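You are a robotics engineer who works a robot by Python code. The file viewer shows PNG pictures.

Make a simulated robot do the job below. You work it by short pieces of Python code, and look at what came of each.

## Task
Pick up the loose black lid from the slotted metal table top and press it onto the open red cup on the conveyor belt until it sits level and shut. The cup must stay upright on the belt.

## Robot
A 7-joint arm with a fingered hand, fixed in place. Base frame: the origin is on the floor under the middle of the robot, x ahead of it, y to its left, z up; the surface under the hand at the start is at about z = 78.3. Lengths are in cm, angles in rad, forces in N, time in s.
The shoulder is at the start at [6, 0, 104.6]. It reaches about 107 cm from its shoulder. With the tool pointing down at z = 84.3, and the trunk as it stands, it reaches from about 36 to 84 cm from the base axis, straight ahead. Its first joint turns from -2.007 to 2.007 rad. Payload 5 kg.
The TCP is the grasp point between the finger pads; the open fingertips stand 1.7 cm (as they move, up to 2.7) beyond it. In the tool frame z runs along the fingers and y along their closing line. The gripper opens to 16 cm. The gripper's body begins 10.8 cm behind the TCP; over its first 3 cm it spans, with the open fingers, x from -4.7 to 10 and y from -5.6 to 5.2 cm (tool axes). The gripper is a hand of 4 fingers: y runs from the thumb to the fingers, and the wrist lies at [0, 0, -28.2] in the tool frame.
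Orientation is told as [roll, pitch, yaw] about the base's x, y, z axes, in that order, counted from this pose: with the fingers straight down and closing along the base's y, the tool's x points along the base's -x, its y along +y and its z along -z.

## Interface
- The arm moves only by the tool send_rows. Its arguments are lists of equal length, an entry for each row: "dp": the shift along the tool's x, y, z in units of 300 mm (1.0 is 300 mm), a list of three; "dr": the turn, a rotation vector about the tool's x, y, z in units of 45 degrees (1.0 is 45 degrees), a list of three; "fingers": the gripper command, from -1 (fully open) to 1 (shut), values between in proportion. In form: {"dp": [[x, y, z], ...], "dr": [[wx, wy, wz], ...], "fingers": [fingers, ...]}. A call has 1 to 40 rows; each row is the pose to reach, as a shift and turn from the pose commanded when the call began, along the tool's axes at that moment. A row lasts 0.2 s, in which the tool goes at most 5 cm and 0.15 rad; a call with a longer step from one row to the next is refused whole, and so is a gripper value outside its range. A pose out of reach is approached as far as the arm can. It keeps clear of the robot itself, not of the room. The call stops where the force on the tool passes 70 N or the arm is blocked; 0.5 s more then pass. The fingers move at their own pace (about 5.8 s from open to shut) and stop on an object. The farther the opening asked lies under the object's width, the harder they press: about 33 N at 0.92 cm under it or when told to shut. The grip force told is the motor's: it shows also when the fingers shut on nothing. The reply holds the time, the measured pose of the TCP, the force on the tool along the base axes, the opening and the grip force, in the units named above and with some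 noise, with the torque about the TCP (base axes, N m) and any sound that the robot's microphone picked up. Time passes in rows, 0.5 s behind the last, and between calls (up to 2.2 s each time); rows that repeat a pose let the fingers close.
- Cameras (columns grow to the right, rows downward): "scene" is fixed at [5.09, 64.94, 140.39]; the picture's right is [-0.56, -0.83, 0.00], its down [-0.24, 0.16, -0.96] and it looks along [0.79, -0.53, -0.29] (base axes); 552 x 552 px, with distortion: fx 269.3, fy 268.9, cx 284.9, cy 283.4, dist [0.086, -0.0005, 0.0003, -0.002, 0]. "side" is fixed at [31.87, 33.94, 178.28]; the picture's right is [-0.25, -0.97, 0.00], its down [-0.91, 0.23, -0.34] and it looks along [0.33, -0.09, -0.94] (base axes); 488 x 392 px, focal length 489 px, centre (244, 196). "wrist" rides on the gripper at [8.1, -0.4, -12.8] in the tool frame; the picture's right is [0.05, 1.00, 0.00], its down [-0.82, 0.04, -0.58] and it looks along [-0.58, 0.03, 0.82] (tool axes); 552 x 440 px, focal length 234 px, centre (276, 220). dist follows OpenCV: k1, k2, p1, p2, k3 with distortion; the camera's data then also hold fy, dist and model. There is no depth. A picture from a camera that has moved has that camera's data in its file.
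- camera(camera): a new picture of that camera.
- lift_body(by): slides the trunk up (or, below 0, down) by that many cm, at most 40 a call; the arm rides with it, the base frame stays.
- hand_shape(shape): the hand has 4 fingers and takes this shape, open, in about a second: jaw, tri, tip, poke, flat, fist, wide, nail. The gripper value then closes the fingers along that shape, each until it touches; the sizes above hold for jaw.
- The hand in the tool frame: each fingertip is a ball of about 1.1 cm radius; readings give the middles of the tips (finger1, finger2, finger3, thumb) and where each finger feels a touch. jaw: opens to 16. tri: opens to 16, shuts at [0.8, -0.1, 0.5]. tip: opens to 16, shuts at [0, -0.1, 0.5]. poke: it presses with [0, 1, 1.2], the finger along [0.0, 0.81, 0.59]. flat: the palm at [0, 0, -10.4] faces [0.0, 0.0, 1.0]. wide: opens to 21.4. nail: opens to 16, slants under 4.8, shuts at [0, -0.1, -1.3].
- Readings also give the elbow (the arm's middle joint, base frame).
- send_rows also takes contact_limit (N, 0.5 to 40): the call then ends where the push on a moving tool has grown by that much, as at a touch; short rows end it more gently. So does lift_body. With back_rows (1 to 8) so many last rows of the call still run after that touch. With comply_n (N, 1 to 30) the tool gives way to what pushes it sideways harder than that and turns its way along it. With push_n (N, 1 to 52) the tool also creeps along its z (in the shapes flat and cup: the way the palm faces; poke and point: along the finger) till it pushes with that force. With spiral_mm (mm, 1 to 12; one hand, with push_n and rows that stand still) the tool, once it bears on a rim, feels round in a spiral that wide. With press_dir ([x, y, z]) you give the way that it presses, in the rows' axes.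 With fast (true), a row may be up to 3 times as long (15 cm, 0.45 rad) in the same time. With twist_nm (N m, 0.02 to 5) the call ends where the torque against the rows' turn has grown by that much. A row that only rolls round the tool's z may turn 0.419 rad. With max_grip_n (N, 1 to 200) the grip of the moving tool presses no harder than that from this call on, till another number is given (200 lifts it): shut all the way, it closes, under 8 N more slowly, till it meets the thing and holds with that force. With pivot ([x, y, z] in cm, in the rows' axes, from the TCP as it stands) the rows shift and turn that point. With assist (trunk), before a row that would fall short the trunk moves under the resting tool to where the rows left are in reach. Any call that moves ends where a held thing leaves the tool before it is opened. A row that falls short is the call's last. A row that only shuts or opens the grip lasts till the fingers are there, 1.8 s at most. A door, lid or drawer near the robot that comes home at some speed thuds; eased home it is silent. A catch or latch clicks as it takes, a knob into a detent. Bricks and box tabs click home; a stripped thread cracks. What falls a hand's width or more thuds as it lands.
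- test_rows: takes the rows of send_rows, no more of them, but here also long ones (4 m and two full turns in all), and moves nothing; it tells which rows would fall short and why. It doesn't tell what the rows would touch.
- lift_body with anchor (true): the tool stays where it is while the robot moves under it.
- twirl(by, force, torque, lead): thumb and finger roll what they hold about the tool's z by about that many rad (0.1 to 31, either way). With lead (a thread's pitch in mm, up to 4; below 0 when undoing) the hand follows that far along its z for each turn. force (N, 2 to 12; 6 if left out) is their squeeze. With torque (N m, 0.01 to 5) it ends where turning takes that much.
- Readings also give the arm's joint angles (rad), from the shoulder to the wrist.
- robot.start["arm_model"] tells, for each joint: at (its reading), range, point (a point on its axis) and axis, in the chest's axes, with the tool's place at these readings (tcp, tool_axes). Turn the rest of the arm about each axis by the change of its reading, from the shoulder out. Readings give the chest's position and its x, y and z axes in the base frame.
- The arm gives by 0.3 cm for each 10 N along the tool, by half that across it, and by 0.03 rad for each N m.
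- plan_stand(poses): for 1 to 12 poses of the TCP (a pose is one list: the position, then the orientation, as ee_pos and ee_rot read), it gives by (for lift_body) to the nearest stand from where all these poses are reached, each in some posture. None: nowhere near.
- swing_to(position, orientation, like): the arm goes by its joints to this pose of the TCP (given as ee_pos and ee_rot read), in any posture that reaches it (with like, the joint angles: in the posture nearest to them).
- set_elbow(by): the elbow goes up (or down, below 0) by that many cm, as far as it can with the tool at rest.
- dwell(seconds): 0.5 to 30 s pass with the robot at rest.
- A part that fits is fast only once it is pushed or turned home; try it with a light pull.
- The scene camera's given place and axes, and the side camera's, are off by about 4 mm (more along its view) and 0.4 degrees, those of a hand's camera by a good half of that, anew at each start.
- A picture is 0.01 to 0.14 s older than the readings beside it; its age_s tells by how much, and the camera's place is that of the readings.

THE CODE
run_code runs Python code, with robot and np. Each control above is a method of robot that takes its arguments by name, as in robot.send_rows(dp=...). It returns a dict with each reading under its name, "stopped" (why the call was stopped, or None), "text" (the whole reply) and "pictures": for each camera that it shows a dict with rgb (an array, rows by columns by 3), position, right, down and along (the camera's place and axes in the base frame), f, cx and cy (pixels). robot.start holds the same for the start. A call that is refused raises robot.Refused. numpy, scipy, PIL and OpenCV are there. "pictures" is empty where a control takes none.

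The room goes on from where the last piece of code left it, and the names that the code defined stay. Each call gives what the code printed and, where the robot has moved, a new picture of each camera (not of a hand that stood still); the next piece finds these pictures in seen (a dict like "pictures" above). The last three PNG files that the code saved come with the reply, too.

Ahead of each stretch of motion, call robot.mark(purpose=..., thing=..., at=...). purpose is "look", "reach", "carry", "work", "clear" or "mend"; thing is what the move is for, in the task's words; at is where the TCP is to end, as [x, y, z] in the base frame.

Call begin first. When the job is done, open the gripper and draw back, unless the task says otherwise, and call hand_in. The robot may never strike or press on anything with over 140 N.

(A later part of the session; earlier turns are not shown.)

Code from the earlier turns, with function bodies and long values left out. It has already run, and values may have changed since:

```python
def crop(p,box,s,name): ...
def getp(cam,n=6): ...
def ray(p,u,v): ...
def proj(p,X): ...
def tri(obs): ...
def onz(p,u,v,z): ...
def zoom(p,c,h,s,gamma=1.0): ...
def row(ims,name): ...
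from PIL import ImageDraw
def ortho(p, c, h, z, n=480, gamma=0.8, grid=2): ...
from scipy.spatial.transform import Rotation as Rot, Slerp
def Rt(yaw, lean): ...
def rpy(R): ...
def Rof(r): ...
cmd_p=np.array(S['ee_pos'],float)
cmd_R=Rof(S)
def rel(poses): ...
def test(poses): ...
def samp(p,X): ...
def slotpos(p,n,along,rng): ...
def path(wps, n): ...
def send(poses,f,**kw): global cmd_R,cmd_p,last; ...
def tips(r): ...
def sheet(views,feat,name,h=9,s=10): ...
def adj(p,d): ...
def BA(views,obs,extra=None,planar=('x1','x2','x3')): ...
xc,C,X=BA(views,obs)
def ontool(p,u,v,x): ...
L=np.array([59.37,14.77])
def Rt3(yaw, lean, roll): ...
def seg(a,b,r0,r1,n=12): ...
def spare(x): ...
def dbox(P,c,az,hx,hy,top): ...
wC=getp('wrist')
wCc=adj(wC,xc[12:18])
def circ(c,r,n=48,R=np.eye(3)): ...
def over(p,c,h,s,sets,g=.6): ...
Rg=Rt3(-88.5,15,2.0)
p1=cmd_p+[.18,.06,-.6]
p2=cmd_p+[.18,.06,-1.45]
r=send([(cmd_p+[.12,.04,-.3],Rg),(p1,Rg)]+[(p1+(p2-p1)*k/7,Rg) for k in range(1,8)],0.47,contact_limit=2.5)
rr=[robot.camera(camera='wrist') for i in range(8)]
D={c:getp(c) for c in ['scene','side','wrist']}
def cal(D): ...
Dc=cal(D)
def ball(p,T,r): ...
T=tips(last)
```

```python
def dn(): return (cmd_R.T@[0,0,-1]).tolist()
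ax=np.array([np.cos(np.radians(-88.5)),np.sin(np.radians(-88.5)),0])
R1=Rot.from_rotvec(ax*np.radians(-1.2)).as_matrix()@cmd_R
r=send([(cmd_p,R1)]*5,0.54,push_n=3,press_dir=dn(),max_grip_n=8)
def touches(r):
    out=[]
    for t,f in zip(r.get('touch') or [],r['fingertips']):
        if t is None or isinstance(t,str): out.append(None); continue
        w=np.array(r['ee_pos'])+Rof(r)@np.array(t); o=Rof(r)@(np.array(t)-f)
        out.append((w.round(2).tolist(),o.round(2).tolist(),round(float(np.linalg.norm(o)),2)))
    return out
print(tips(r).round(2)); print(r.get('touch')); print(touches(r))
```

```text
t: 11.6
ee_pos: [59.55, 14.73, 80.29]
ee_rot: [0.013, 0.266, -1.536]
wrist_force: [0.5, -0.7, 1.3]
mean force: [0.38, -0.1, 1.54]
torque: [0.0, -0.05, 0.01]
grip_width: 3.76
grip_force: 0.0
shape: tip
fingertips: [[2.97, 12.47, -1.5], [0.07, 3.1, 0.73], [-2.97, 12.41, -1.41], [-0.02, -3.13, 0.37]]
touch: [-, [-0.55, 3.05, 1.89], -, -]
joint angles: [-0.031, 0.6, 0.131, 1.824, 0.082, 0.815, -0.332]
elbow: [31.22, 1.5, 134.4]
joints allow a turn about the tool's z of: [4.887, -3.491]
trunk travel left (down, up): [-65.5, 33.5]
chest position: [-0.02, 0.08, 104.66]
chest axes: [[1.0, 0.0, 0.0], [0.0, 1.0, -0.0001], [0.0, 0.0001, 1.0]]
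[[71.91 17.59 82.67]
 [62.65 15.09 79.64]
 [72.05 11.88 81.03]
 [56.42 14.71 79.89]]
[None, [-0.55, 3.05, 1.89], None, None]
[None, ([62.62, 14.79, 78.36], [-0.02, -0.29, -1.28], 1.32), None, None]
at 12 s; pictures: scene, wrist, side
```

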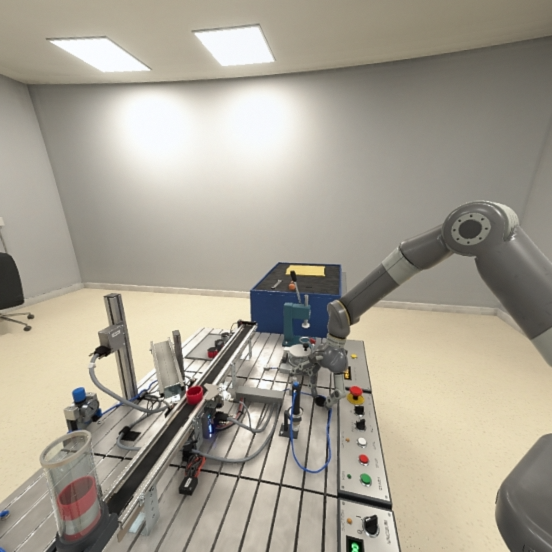

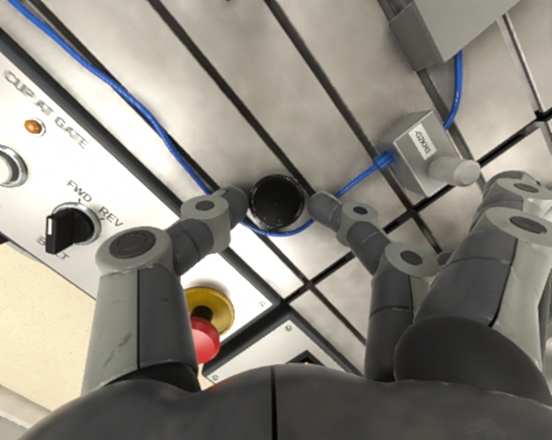

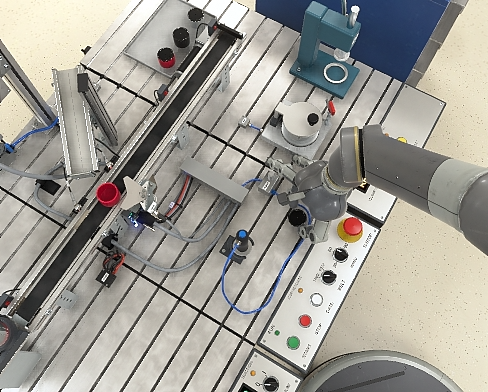

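```python
r=send([(cmd_p,cmd_R)]*5,1.0,push_n=3,press_dir=dn(),max_grip_n=8)
print(tips(r).round(2)); print(touches(r))
w=adj(getp('wrist'),xc[12:18]); T=tips(r)
over(w,(276,200),75,7,[(circ([*L,79.1],1.93),'lime'),(ball(w,T[1],1.1),'red'),(ball(w,T[3],1.1),'red')],.6).save('a.png')
```

```text
t: 13.7
ee_pos: [59.8, 14.6, 80.56]
ee_rot: [0.016, 0.266, -1.546]
wrist_force: [5.3, -1.3, 4.1]
mean force: [2.82, -0.47, 4.62]
torque: [0.08, 0.03, -0.27]
grip_width: 2.66
grip_force: 7.7
shape: tip
fingertips: [[2.95, 11.21, -0.6], [-0.02, 2.2, 0.37], [-2.99, 9.91, 0.23], [-0.02, -1.81, 0.26]]
touch: [[3.38, 10.03, -1.28], [0.02, 1.92, 1.53], -, [-0.22, -2.06, 1.54]]
joint angles: [-0.031, 0.597, 0.129, 1.822, 0.084, 0.819, -0.328]
elbow: [30.83, 1.07, 134.51]
joints allow a turn about the tool's z of: [4.887, -3.491]
trunk travel left (down, up): [-65.5, 33.5]
chest position: [-0.01, 0.07, 104.66]
chest axes: [[1.0, -0.0001, -0.0002], [0.0001, 1.0, 0.0], [0.0002, 0.0, 1.0]]
[[70.93 17.52 82.09]
 [62.   14.72 80.23]
 [69.78 11.98 79.71]
 [57.99 14.61 80.28]]
[([69.73, 17.73, 82.84], [-1.2, 0.21, 0.75], 1.43), ([61.73, 15.06, 79.12], [-0.27, 0.34, -1.11], 1.19), None, ([57.76, 14.75, 78.98], [-0.23, 0.14, -1.29], 1.32)]
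at 14 s; pictures: scene, wrist, side, a.png
```

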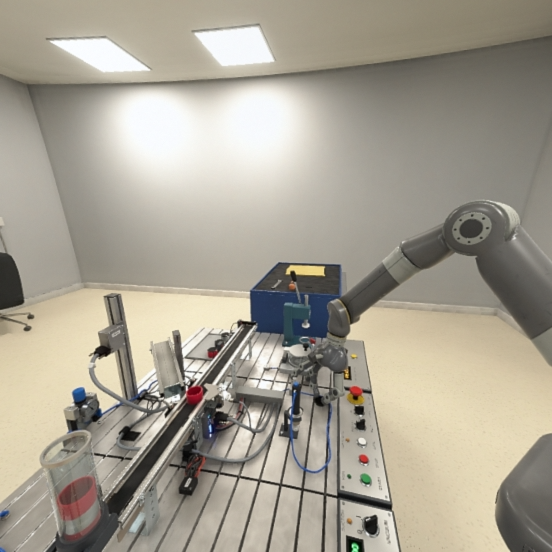

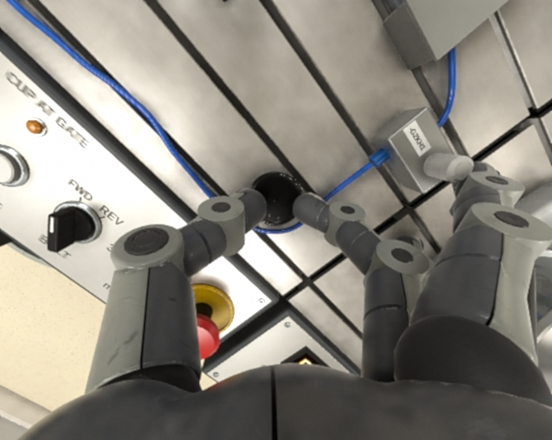

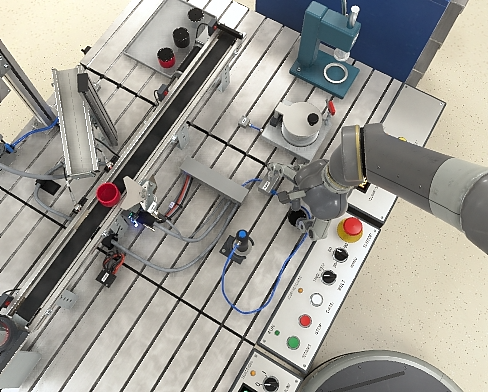

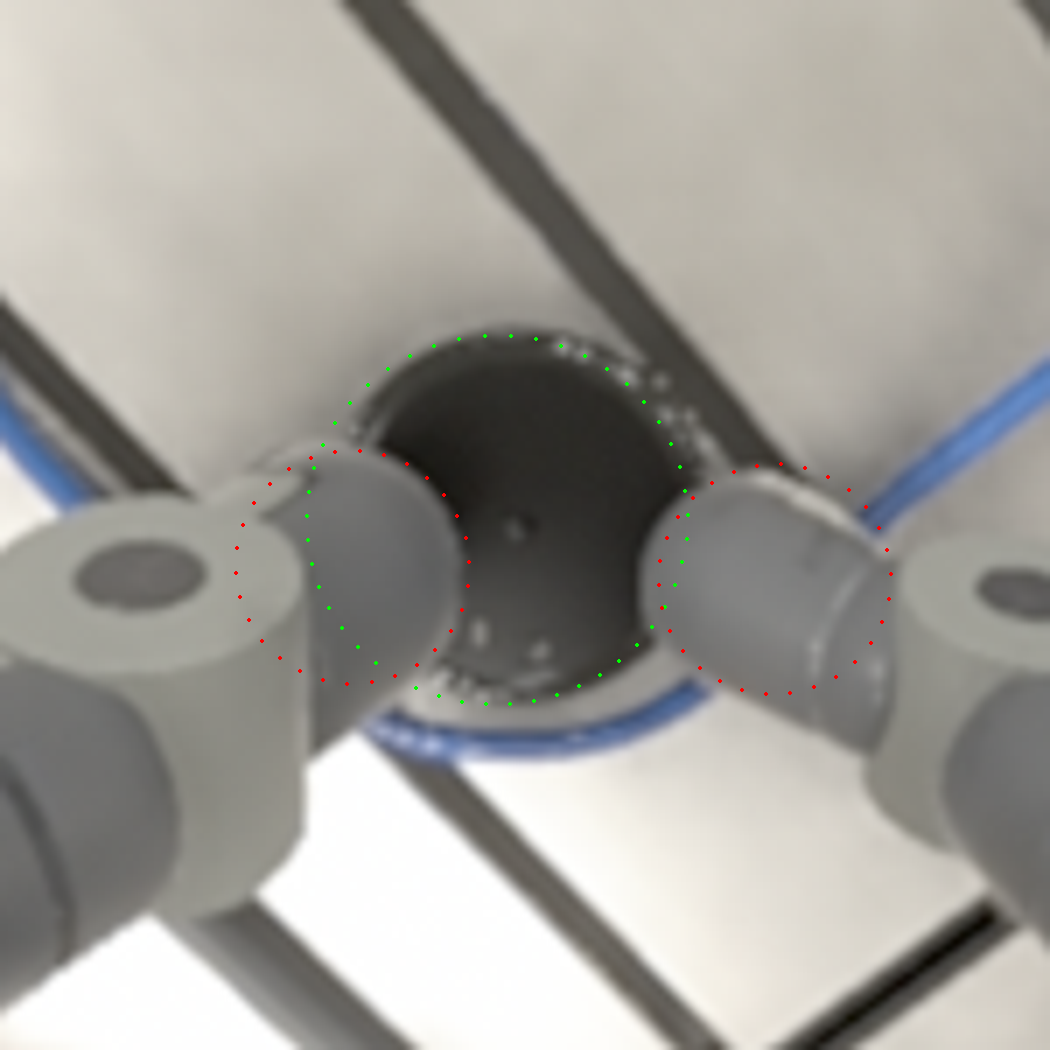

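```python
robot.mark(purpose='mend',thing='loose black lid',at=(cmd_p+[0,0,4]).tolist())
r=send(path([(cmd_p+[0,0,4],cmd_R)],7),0.3)
r=robot.hand_shape(shape='nail'); print(r['text']); last=r
print(tips(r).round(2))
```

```text
t: 15.6
ee_pos: [59.44, 14.63, 84.34]
ee_rot: [0.014, 0.265, -1.537]
wrist_force: [0.2, 0.5, 0.8]
torque: [0.0, -0.02, 0.02]
grip_width: 5.57
grip_force: 0.1
shape: tip
fingertips: [[2.97, 12.45, -1.35], [0.04, 3.74, 0.63], [-3.04, 12.04, -1.14], [0.03, -4.04, 0.43]]
joint angles: [-0.037, 0.529, 0.126, 1.813, 0.045, 0.908, -0.33]
elbow: [28.75, 1.23, 136.12]
joints allow a turn about the tool's z of: [4.887, -3.316]
trunk travel left (down, up): [-65.5, 33.5]
chest position: [-0.02, 0.08, 104.66]
chest axes: [[1.0, 0.0, -0.0001], [0.0, 1.0, -0.0001], [0.0001, 0.0001, 1.0]]
t: 16.4
ee_pos: [59.44, 14.63, 84.33]
ee_rot: [0.014, 0.265, -1.537]
wrist_force: [0.0, -0.6, 0.0]
torque: [-0.02, -0.01, 0.02]
grip_width: 15.99
grip_force: 0.1
shape: nail
fingertips: [[2.97, 12.45, -1.35], [0.03, 8.89, 0.75], [-3.02, 12.05, -1.13], [-0.06, -8.78, 0.65]]
joint angles: [-0.037, 0.531, 0.126, 1.813, 0.045, 0.908, -0.33]
elbow: [28.75, 1.23, 136.12]
trunk travel left (down, up): [-65.5, 33.5]
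chest position: [-0.02, 0.08, 104.66]
chest axes: [[1.0, 0.0, -0.0001], [0.0, 1.0, -0.0001], [0.0001, 0.0001, 1.0]]
[[71.78 17.52 86.58]
 [68.33 15.12 83.73]
 [71.58 11.78 84.79]
 [50.67 14.48 83.57]]
at 16 s; pictures: scene, wrist, side
```

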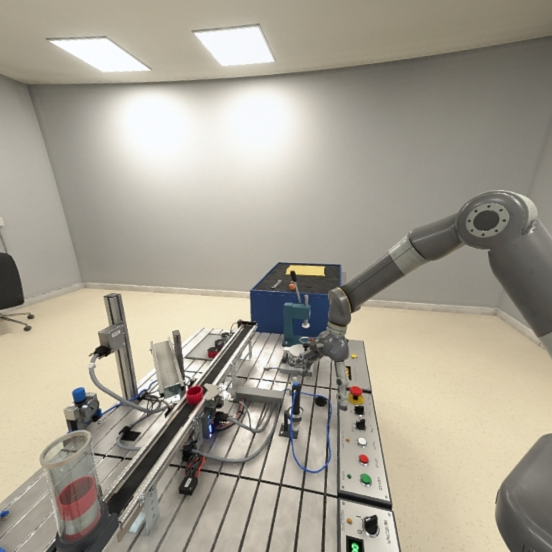

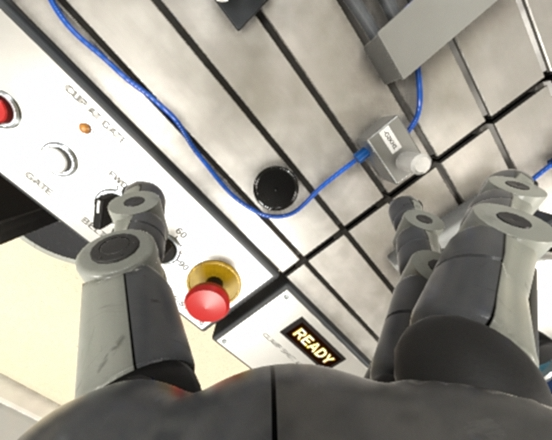

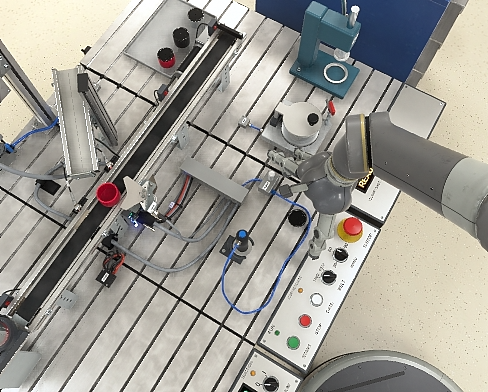

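```python
cmd_p=np.array(last['ee_pos']); cmd_R=Rof(last)
robot.mark(purpose='reach',thing='loose black lid',at=[59.4,14.8,78.6])
Rg=Rt3(-88,8,0.8)
r=send(path([(cmd_p+[0,.2,-.3],Rg)],21),0.42)
print(tips(r).round(2))
E=cal({c:getp(c) for c in ['scene','side','wrist']}); w=E['wrist']; T=tips(r)
over(w,(276,215),110,5,[(circ([*L,79.05],1.93),'lime'),(ball(w,T[1],1.1),'red'),(ball(w,T[3],1.1),'red')],.6).save('a.png')
row([over(E[v],c,40,9,[(T,'red')],.7) for v,c in (('scene',(315,375)),('side',(295,205)))],'b.png')
```

```text
t: 23.1
ee_pos: [59.51, 14.87, 84.12]
ee_rot: [0.013, 0.138, -1.539]
wrist_force: [-0.8, -0.6, -0.1]
torque: [0.0, 0.01, -0.01]
grip_width: 4.75
grip_force: 0.1
shape: nail
fingertips: [[2.98, 12.33, -1.38], [-0.01, 3.39, -1.22], [-2.96, 12.28, -1.39], [-0.06, -3.6, -1.43]]
joint angles: [-0.162, 0.531, 0.049, 1.792, -0.086, 0.918, -0.176]
elbow: [28.63, 3.87, 136.08]
joints allow a turn about the tool's z of: [4.887, -3.491]
trunk travel left (down, up): [-65.5, 33.5]
chest position: [-0.02, 0.08, 104.66]
chest axes: [[1.0, 0.0, -0.0001], [0.0, 1.0, -0.0001], [0.0001, 0.0001, 1.0]]
[[71.73 18.   86.06]
 [62.89 14.79 85.37]
 [71.86 12.12 85.25]
 [55.9  14.51 85.48]]
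at 23 s; pictures: scene, wrist, side, a.png, b.png
```

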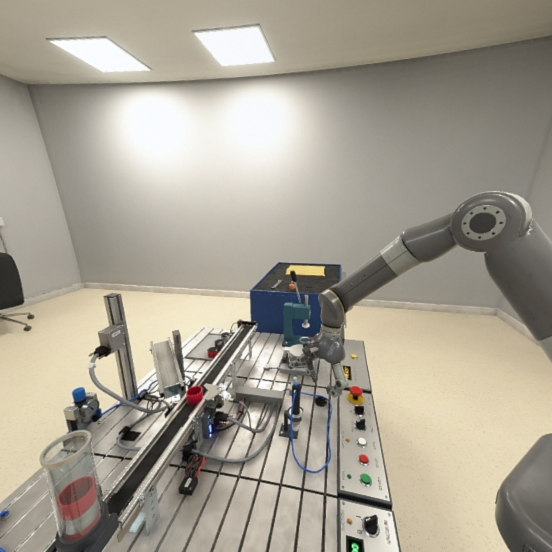

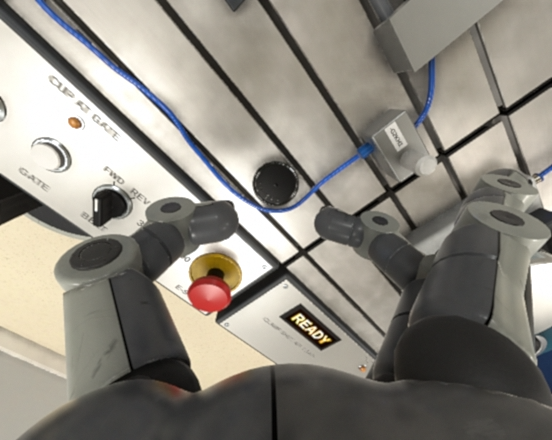

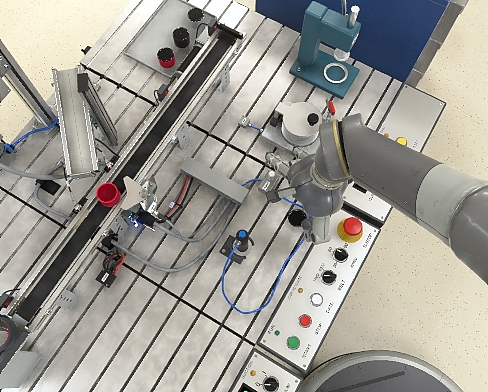

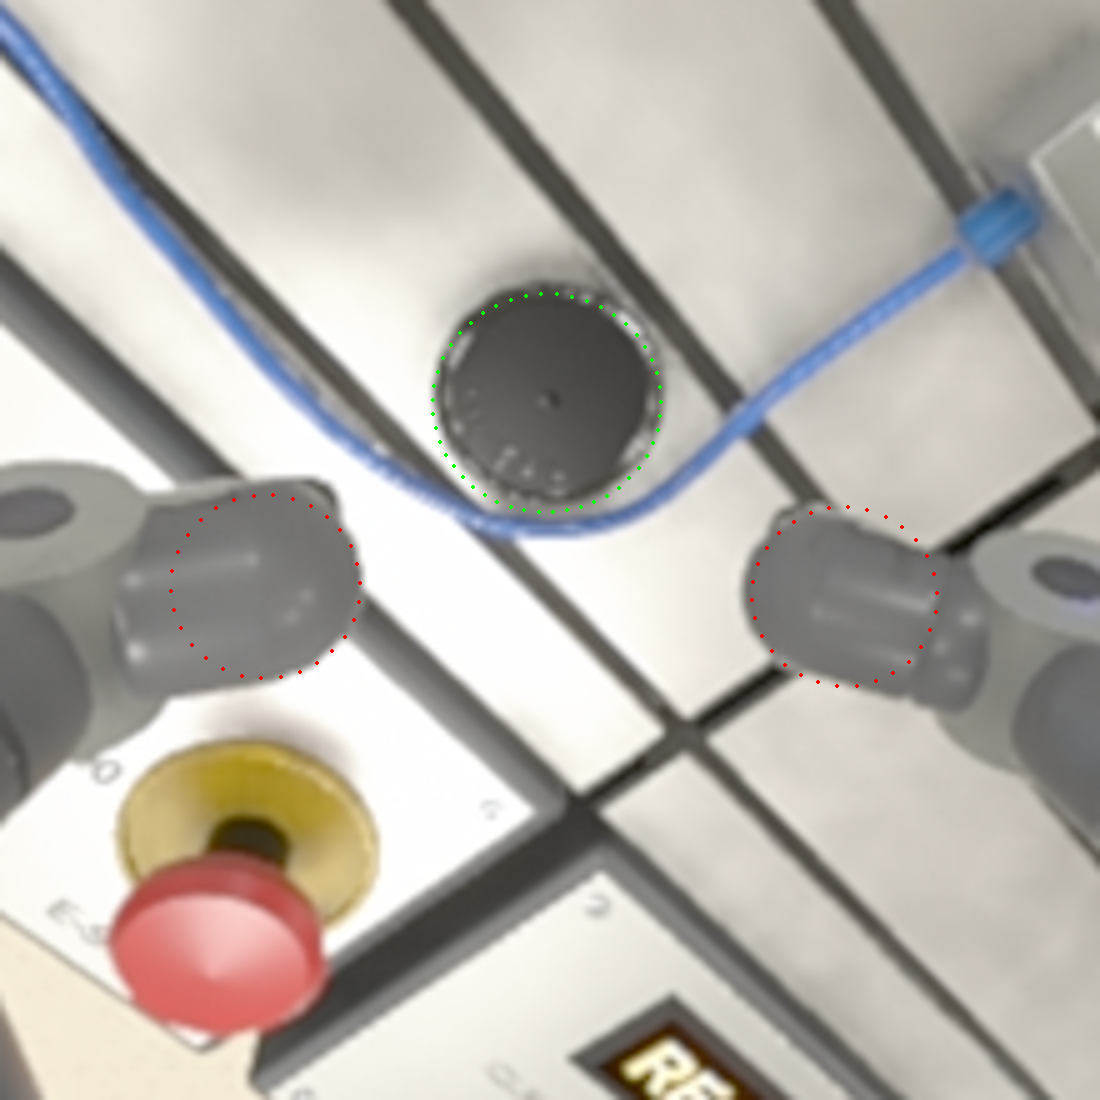

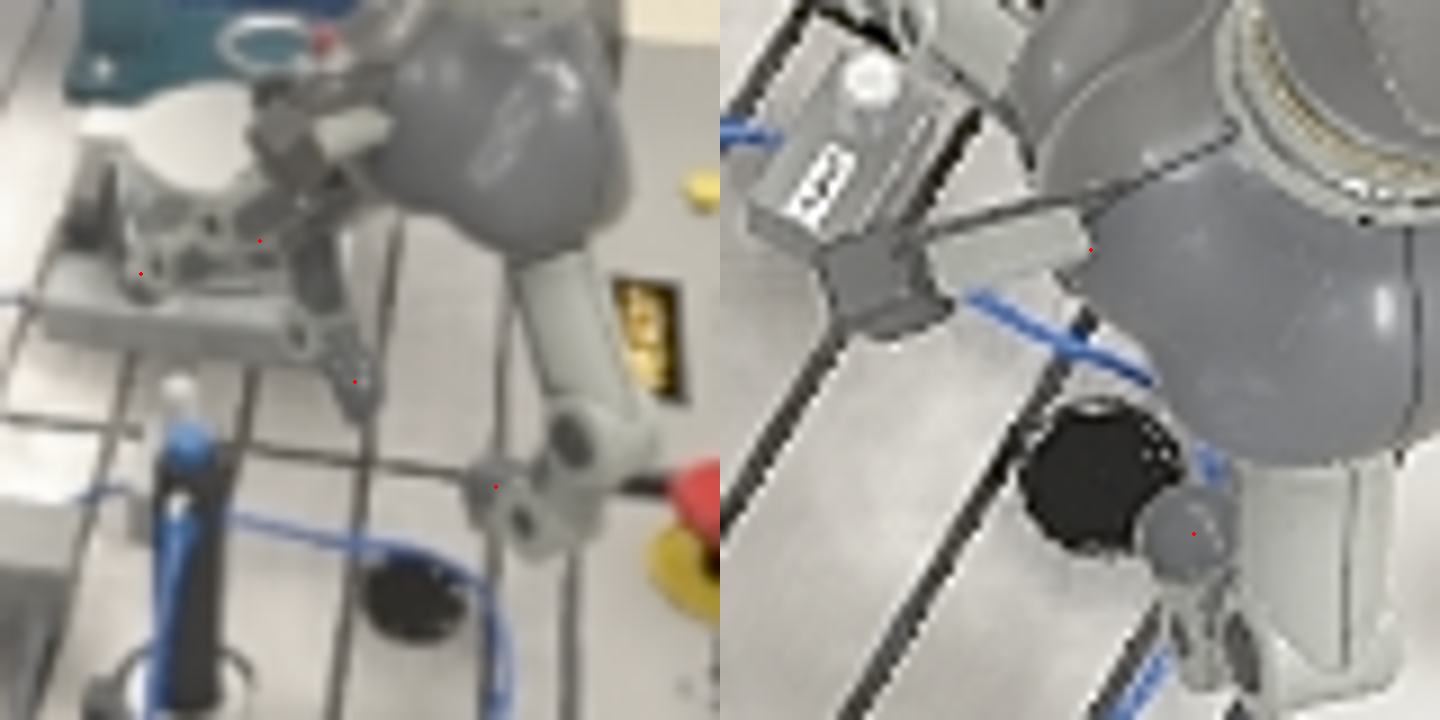

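```python
Rn=Rof(last); pn=np.array(last['ee_pos'])
print('knuckles',ontool(E['wrist'],380,221,1.3),ontool(E['wrist'],170,208,1.3),ontool(E['wrist'],95,254,1.5),ontool(E['wrist'],509,182,4.2),ontool(E['wrist'],506,217,4.2))
print('lid',onz(E['wrist'],166+551/5,105+400/5,79.0))
row([ortho(p,(68.5,20),6,80.7,480,.8,1) for p in [C['side'],C['wA'],wCc]],'a.png')
row([ortho(p,(68.5,20),6,78.8,480,.8,1) for p in [C['side'],C['wA'],wCc]],'b.png')
```

```text
knuckles [ 1.3   5.31 -2.58] [ 1.3  -5.98 -2.17] [ 1.5  -7.46 -6.02] [ 4.2   9.98 -3.32] [ 4.2   7.39 -6.28]
lid [59.42290793 14.89729358 79.        ]
at 23 s; pictures: a.png, b.png
```

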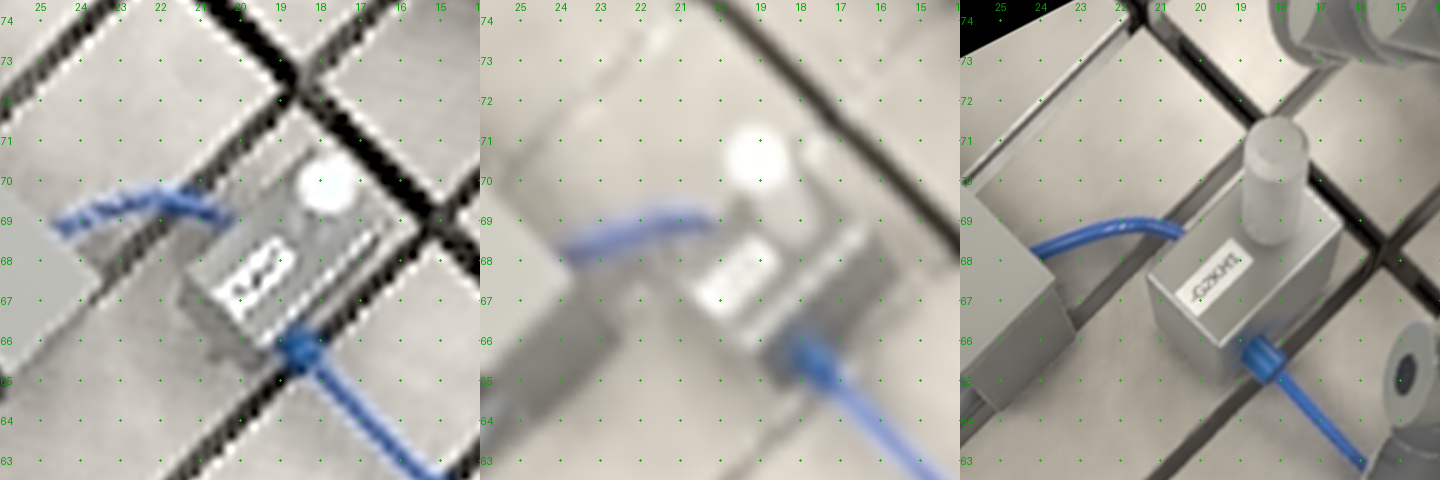

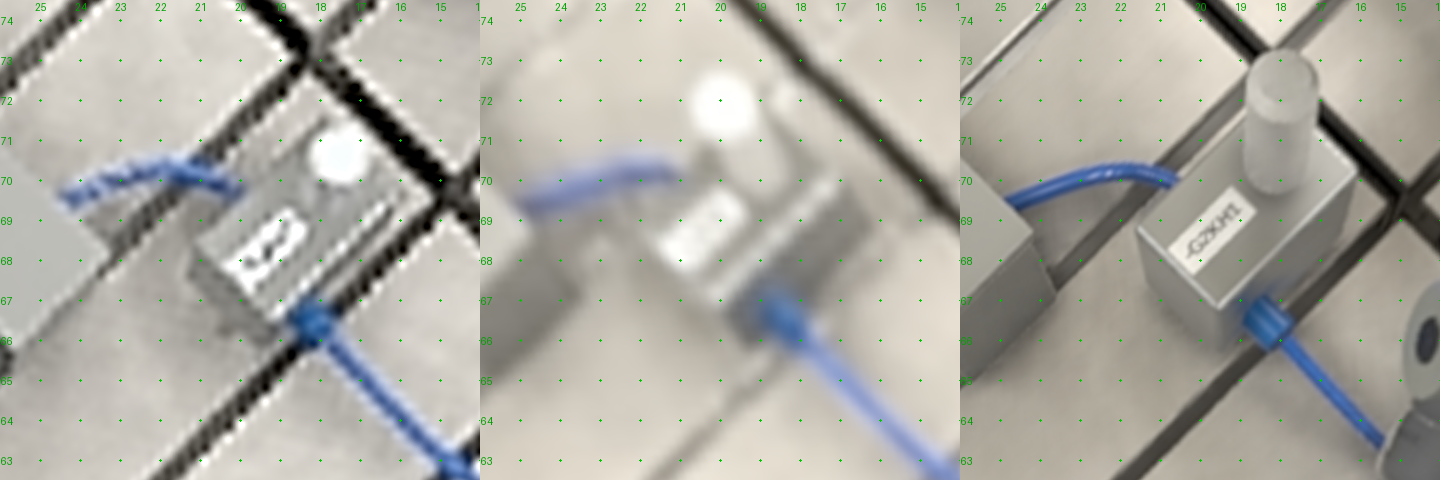

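```python
L=np.array([59.42,14.88]); ZT=78.35
def spare(x): return np.r_[seg([x,12.3,-1.38],[x,10.3,-3.5],1.1,1.25),seg([x,10.3,-3.5],[x,7.7,-6.5],1.25,1.45)]
SP=np.r_[spare(3),spare(-3)]
h2=np.array([(69.7,20.3),(70.2,21.2),(70.3,22),(70.1,23),(69.5,24.5)]);h2=np.concatenate([np.linspace(h2[i],h2[i+1],10) for i in range(4)]);h2=np.c_[h2,np.full(len(h2),78.75)]
midn=np.array([0,-.1,-1.32])
for lean in (4,6,8):
    for az in (16,18,20,22,24):
        R=Rt3(az-90,lean,1.0); p=np.r_[L,ZT+1.25]-R@midn
        P=p+SP[:,:3]@R.T
        dk=(np.linalg.norm(np.clip(np.c_[np.linalg.norm(P[:,:2]-[69.15,18.2],axis=1)-.7,P[:,2]-82.85],0,None),axis=1)-SP[:,3])
        db=(dbox(P,[68.27,18.83],-46,2.15,1.2,80.7)-SP[:,3])
        dh=(np.linalg.norm(P[:,None]-h2[None],axis=2).min(1)-SP[:,3]-.2).min()
        print(lean,az,'knob %.2f %.2f block %.2f %.2f hose2 %.2f table %.2f'%(dk[:24].min(),dk[24:].min(),db[:24].min(),db[24:].min(),dh,(P[:,2]-SP[:,3]).min()-ZT),p.round(2),(p+R@[9,-.4,-13]).round(1))
```

```text
4 16 knob 0.34 1.71 block -0.09 1.18 hose2 0.07 table 0.22 [59.51 15.   78.29] [56.7 22.6 91.9]
4 18 knob 0.70 1.35 block -0.03 0.92 hose2 0.04 table 0.22 [59.51 15.01 78.29] [56.4 22.5 91.9]
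4 20 knob 1.05 0.99 block 0.01 0.66 hose2 0.06 table 0.22 [59.5  15.01 78.29] [56.1 22.4 91.9]
4 22 knob 1.41 0.63 block 0.05 0.38 hose2 0.11 table 0.22 [59.5  15.01 78.29] [55.9 22.3 91.9]
4 24 knob 1.76 0.27 block 0.09 0.08 hose2 0.18 table 0.22 [59.49 15.01 78.29] [55.6 22.1 91.9]
6 16 knob 0.24 1.77 block -0.04 1.20 hose2 0.17 table 0.11 [59.5  15.05 78.29] [56.8 22.2 92.1]
6 18 knob 0.59 1.41 block 0.02 0.93 hose2 0.14 table 0.11 [59.49 15.05 78.29] [56.5 22.1 92.1]
6 20 knob 0.95 1.05 block 0.07 0.67 hose2 0.16 table 0.11 [59.49 15.05 78.29] [56.3 22.  92.1]
6 22 knob 1.30 0.70 block 0.11 0.38 hose2 0.21 table 0.11 [59.48 15.05 78.29] [56.  21.9 92.1]
6 24 knob 1.65 0.34 block 0.14 0.09 hose2 0.27 table 0.11 [59.48 15.06 78.29] [55.8 21.7 92.1]
8 16 knob 0.13 1.83 block 0.01 1.21 hose2 0.28 table 0.01 [59.49 15.09 78.29] [56.9 21.7 92.4]
8 18 knob 0.49 1.47 block 0.07 0.94 hose2 0.24 table 0.01 [59.48 15.09 78.29] [56.7 21.6 92.4]
8 20 knob 0.84 1.12 block 0.12 0.67 hose2 0.26 table 0.01 [59.47 15.09 78.29] [56.4 21.5 92.4]
8 22 knob 1.20 0.76 block 0.17 0.39 hose2 0.30 table 0.01 [59.47 15.1  78.29] [56.2 21.4 92.4]
8 24 knob 1.54 0.40 block 0.20 0.10 hose2 0.37 table 0.01 [59.46 15.1  78.29] [56.  21.3 92.4]
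at 23 s; pictures: none, as the robot has not moved
```

```python
Rg=Rt3(-113.5,6,0.6)
ey=Rg[:,1]*[1,1,0]; ey/=np.linalg.norm(ey)
pg=np.r_[L,ZT+1.18]-Rg@midn
off=cmd_p-np.array(last['ee_pos']); print(pg,off)
robot.mark(purpose='reach',thing='loose black lid',at=(pg-1.4*ey).tolist())
r=send(path([(pg+[0,0,3.4],Rg),(pg+[0,0,.65]-.1*ey,Rg)],14),0.42,contact_limit=4)
print(tips(r).round(2),touches(r))
def look(z=79.05,c=(276,215),h=80,s=6,name='a.png'):
    w=adj(getp('wrist'),xc[12:18]); T=tips(last)
    over(w,c,h,s,[(circ([*L,z],1.93),'lime'),(ball(w,T[1],1.1),'red'),(ball(w,T[3],1.1),'red')],.6).save(name)
    return w
w=look()
```

```text
[59.57932626 14.96117939 78.21835026] [-0.07 -0.04 -0.09]
t: 26.6
ee_pos: [59.53, 15.0, 78.93]
ee_rot: [0.013, 0.101, -1.986]
wrist_force: [0.1, 0.2, -0.1]
torque: [0.01, -0.01, -0.01]
grip_width: 4.75
grip_force: 0.1
shape: nail
fingertips: [[2.98, 12.33, -1.38], [-0.01, 3.39, -1.22], [-2.96, 12.28, -1.39], [-0.06, -3.6, -1.43]]
joint angles: [-0.298, 0.602, -0.077, 1.836, 0.0, 0.749, 0.304]
elbow: [30.17, 7.1, 134.02]
joints allow a turn about the tool's z of: [4.014, -4.014]
trunk travel left (down, up): [-65.5, 33.5]
chest position: [-0.04, 0.08, 104.66]
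chest axes: [[1.0, 0.0, 0.0001], [0.0, 1.0, -0.0001], [-0.0001, 0.0001, 1.0]]
[[71.93 12.6  80.76]
 [62.56 13.51 80.19]
 [69.5   7.22 80.17]
 [56.14 16.28 80.3 ]] []
at 27 s; pictures: scene, wrist, side, a.png
```

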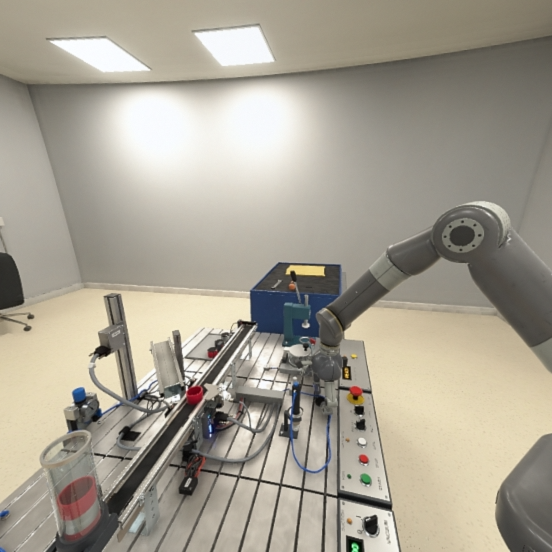

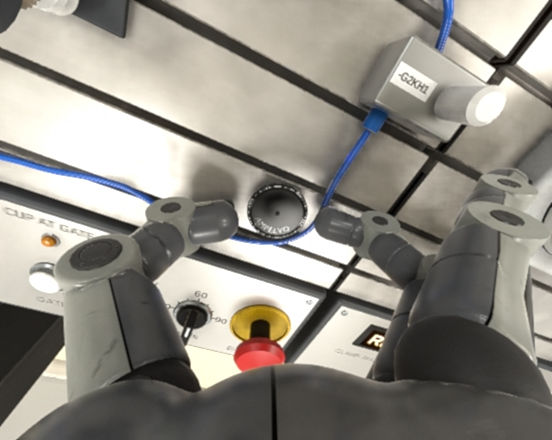

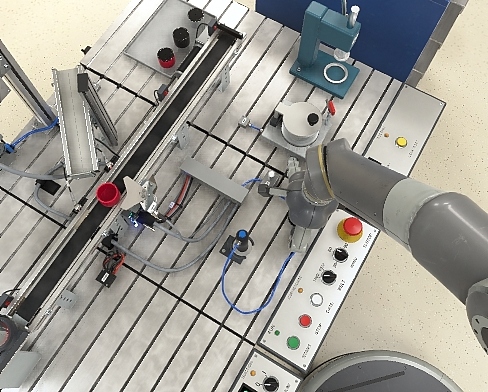

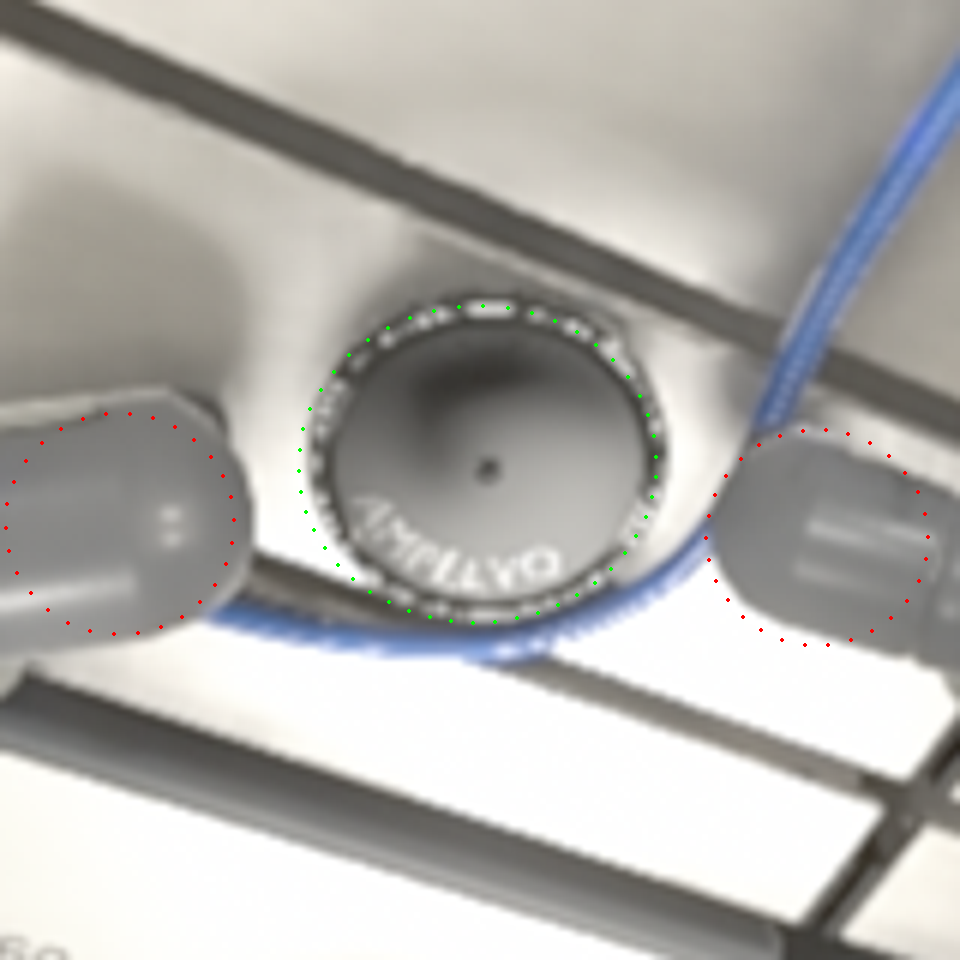

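```python
st=[(.2,-.25),(.4,-.46),(.6,-.58),(.8,-.66),(.9,-.72),(.95,-.8),(.95,-.88),(.95,-.96),(.95,-1.04)]
r=send([(cmd_p-s*ey+[0,0,z],cmd_R) for s,z in st],0.42,contact_limit=3)
print(tips(r).round(2),touches(r))
w=look()
```

```text
t: 28.0
ee_pos: [59.12, 15.33, 78.47]
ee_rot: [0.013, 0.101, -1.984]
wrist_force: [1.3, 0.0, 0.9]
torque: [-0.04, -0.03, 0.05]
grip_width: 4.81
grip_force: 0.0
shape: nail
fingertips: [[2.98, 12.33, -1.38], [-0.01, 3.39, -1.22], [-2.96, 12.28, -1.39], [-0.06, -3.6, -1.43]]
joint angles: [-0.305, 0.602, -0.075, 1.852, 0.009, 0.728, 0.314]
elbow: [30.09, 7.26, 134.27]
joints allow a turn about the tool's z of: [4.014, -4.014]
trunk travel left (down, up): [-65.5, 33.5]
chest position: [-0.03, 0.09, 104.66]
chest axes: [[1.0, 0.0001, 0.0001], [-0.0001, 1.0, -0.0002], [-0.0001, 0.0002, 1.0]]
stopped in row 5: the force on the tool changed by as much as was asked; the commanded pose now lies on the row's line, as far along as the tool got
[[71.52 12.96 80.3 ]
 [62.15 13.85 79.73]
 [69.1   7.57 79.71]
 [55.73 16.6  79.84]] []
at 28 s; pictures: scene, wrist, side, a.png
```

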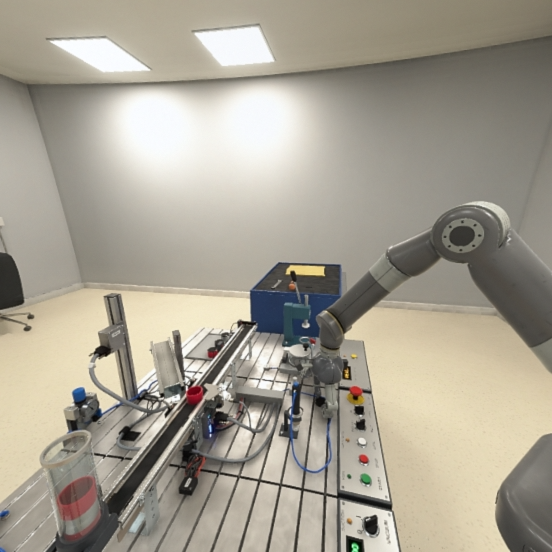

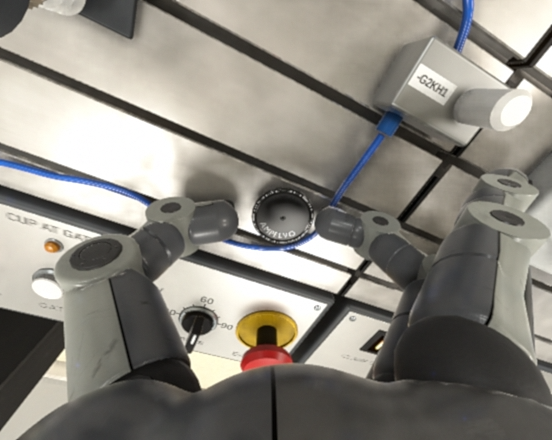

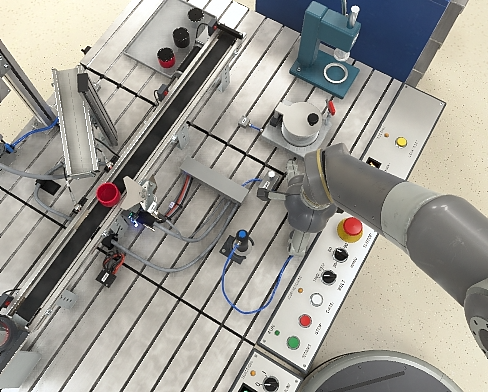

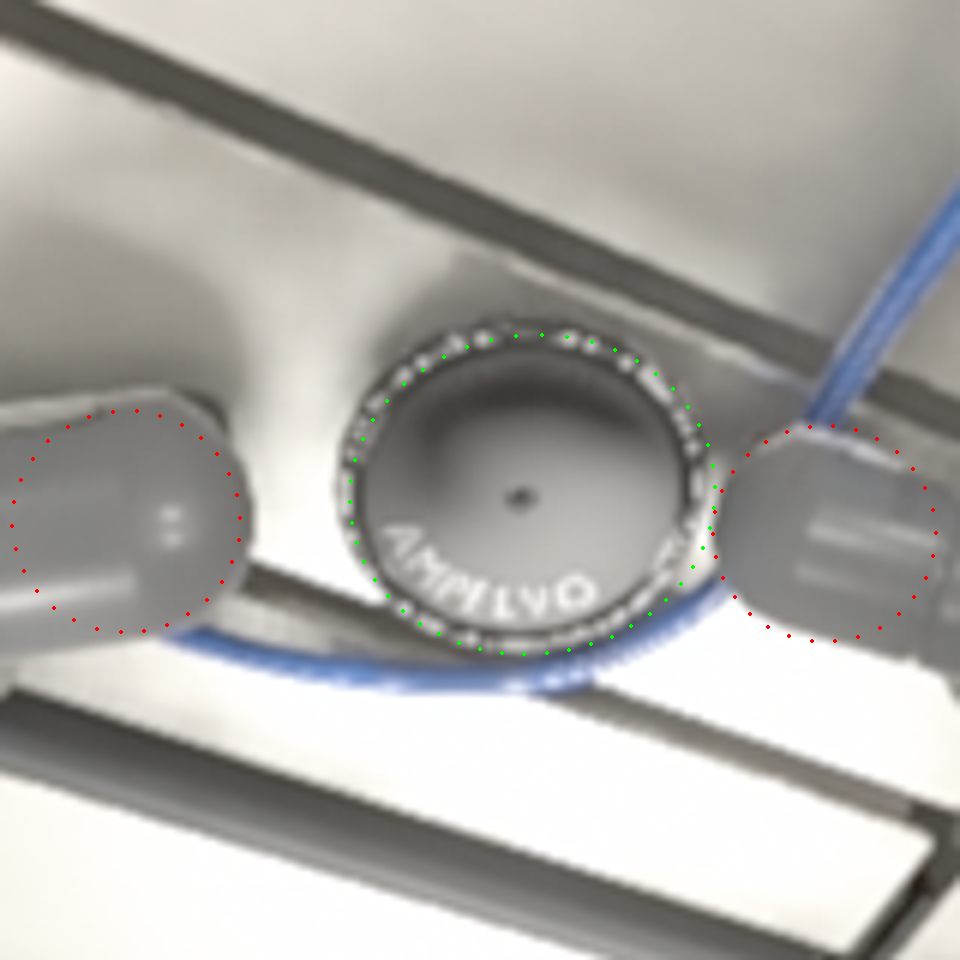

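```python
print(onz(w,196+520/6,135+498/6,79.0))
ex=np.array([ey[1],-ey[0],0])*-1; print(ex,Rg[:,0])
r=send([(cmd_p+(-.25*ey-.08*ex)*min(1,k/3),cmd_R) for k in range(1,8)],0.42,push_n=3,press_dir=dn())
print(tips(r).round(2),touches(r))
w=look()
```

```text
[59.31797926 14.97934784 79.        ]
[ 0.39874907  0.91706007 -0.        ] [0.39556087 0.91247279 0.10452273]
t: 29.6
ee_pos: [58.97, 15.42, 78.52]
ee_rot: [0.016, 0.102, -1.98]
wrist_force: [2.5, 2.5, 2.8]
mean force: [2.18, 1.76, 3.14]
torque: [-0.01, -0.1, 0.09]
grip_width: 4.87
grip_force: 0.0
shape: nail
fingertips: [[2.98, 12.33, -1.38], [-0.01, 3.38, -1.08], [-2.96, 12.28, -1.39], [-0.06, -3.6, -1.43]]
joint angles: [-0.307, 0.597, -0.075, 1.859, 0.009, 0.721, 0.316]
elbow: [29.85, 7.45, 134.3]
joints allow a turn about the tool's z of: [4.014, -4.014]
trunk travel left (down, up): [-65.5, 33.5]
chest position: [-0.02, 0.09, 104.66]
chest axes: [[1.0, 0.0, -0.0001], [0.0, 1.0, -0.0002], [0.0001, 0.0002, 1.0]]
[[71.38 13.1  80.39]
 [62.   13.97 79.65]
 [68.98  7.69 79.8 ]
 [55.57 16.68 79.88]] []
at 30 s; pictures: scene, wrist, side, a.png
```

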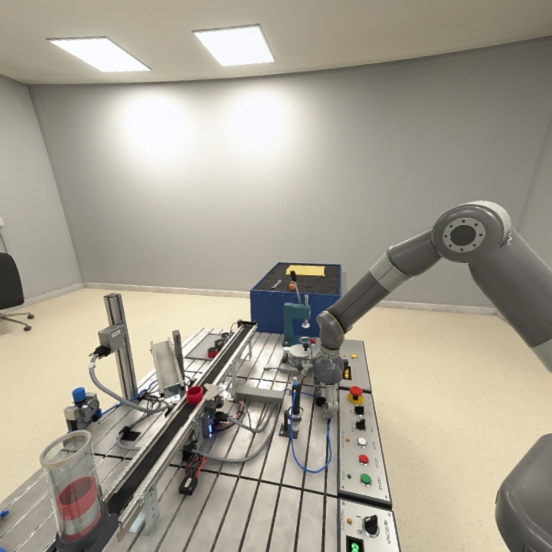

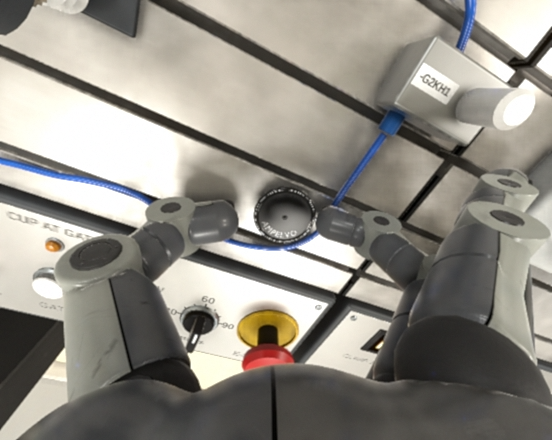

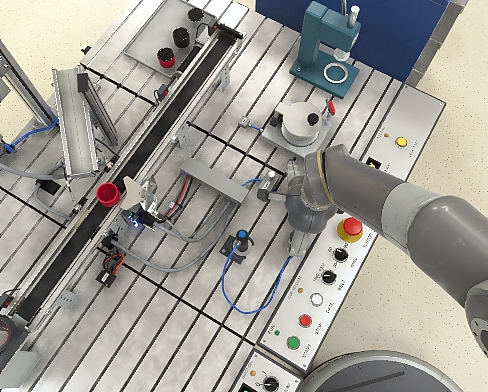

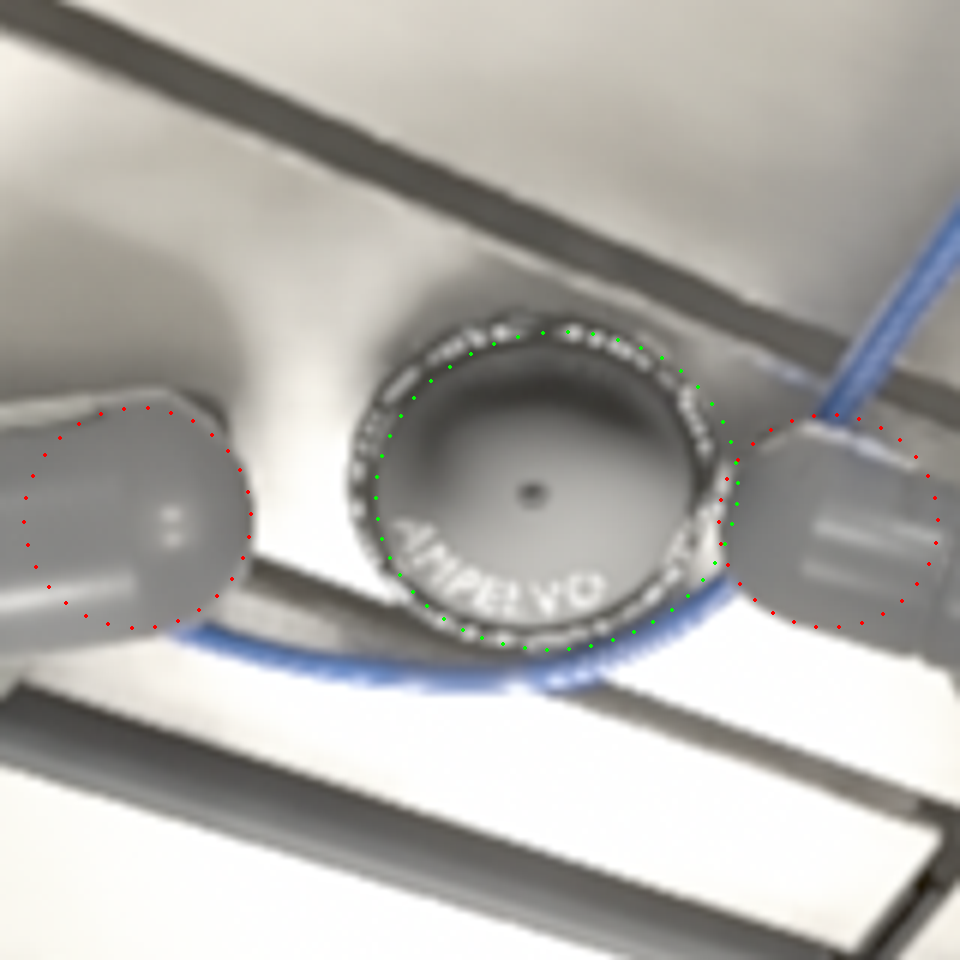

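```python
Ln=onz(w,196+531/6,135+493/6,79.0); T=tips(last); print(Ln,'off line',(Ln-(T[1]+T[3])/2)@ex)
st=[(.15,.1),(.45,.1),(.7,.05),(.9,-.05),(.95,-.14),(.95,-.22),(.95,-.3),(.95,-.38),(.95,-.46),(.95,-.54)]
r=send([(cmd_p-s*ey+.05*ex+[0,0,z],cmd_R) for s,z in st[:4]],0.42)
r=send([(cmd_p,cmd_R)]*6,0.42,push_n=3,press_dir=dn())
print(tips(r).round(2),touches(r))
w=look()
```

```text
[59.18872485 15.04596917 79.        ] off line -0.09325841330644857
t: 30.9
ee_pos: [57.96, 15.55, 78.31]
ee_rot: [0.014, 0.102, -1.982]
wrist_force: [2.6, 0.3, 1.7]
torque: [-0.06, -0.12, 0.07]
grip_width: 4.8
grip_force: 0.0
shape: nail
fingertips: [[2.98, 12.33, -1.38], [-0.05, 3.46, -1.23], [-2.96, 12.28, -1.39], [-0.06, -3.6, -1.43]]
joint angles: [-0.316, 0.586, -0.075, 1.885, 0.014, 0.703, 0.328]
elbow: [29.55, 7.39, 134.65]
joints allow a turn about the tool's z of: [4.014, -4.014]
trunk travel left (down, up): [-65.5, 33.5]
chest position: [-0.02, 0.08, 104.66]
chest axes: [[1.0, 0.0, -0.0001], [0.0, 1.0, -0.0001], [0.0001, 0.0001, 1.0]]
t: 32.2
ee_pos: [57.95, 15.55, 78.35]
ee_rot: [0.016, 0.102, -1.982]
wrist_force: [2.2, 0.0, 3.1]
mean force: [1.9, 0.91, 3.47]
torque: [-0.08, -0.11, 0.07]
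grip_width: 4.76
grip_force: 0.0
shape: nail
fingertips: [[2.98, 12.33, -1.38], [-0.05, 3.46, -1.23], [-2.96, 12.28, -1.39], [-0.06, -3.6, -1.43]]
joint angles: [-0.318, 0.585, -0.075, 1.887, 0.014, 0.703, 0.33]
elbow: [29.55, 7.39, 134.65]
joints allow a turn about the tool's z of: [4.014, -4.014]
trunk travel left (down, up): [-65.5, 33.5]
chest position: [-0.03, 0.08, 104.66]
chest axes: [[1.0, 0.0, 0.0], [0.0, 1.0, -0.0001], [0.0, 0.0001, 1.0]]
[[70.35 13.2  80.22]
 [61.03 14.01 79.62]
 [67.94  7.8  79.63]
 [54.55 16.82 79.71]] []
at 32 s; pictures: scene, wrist, side, a.png
```

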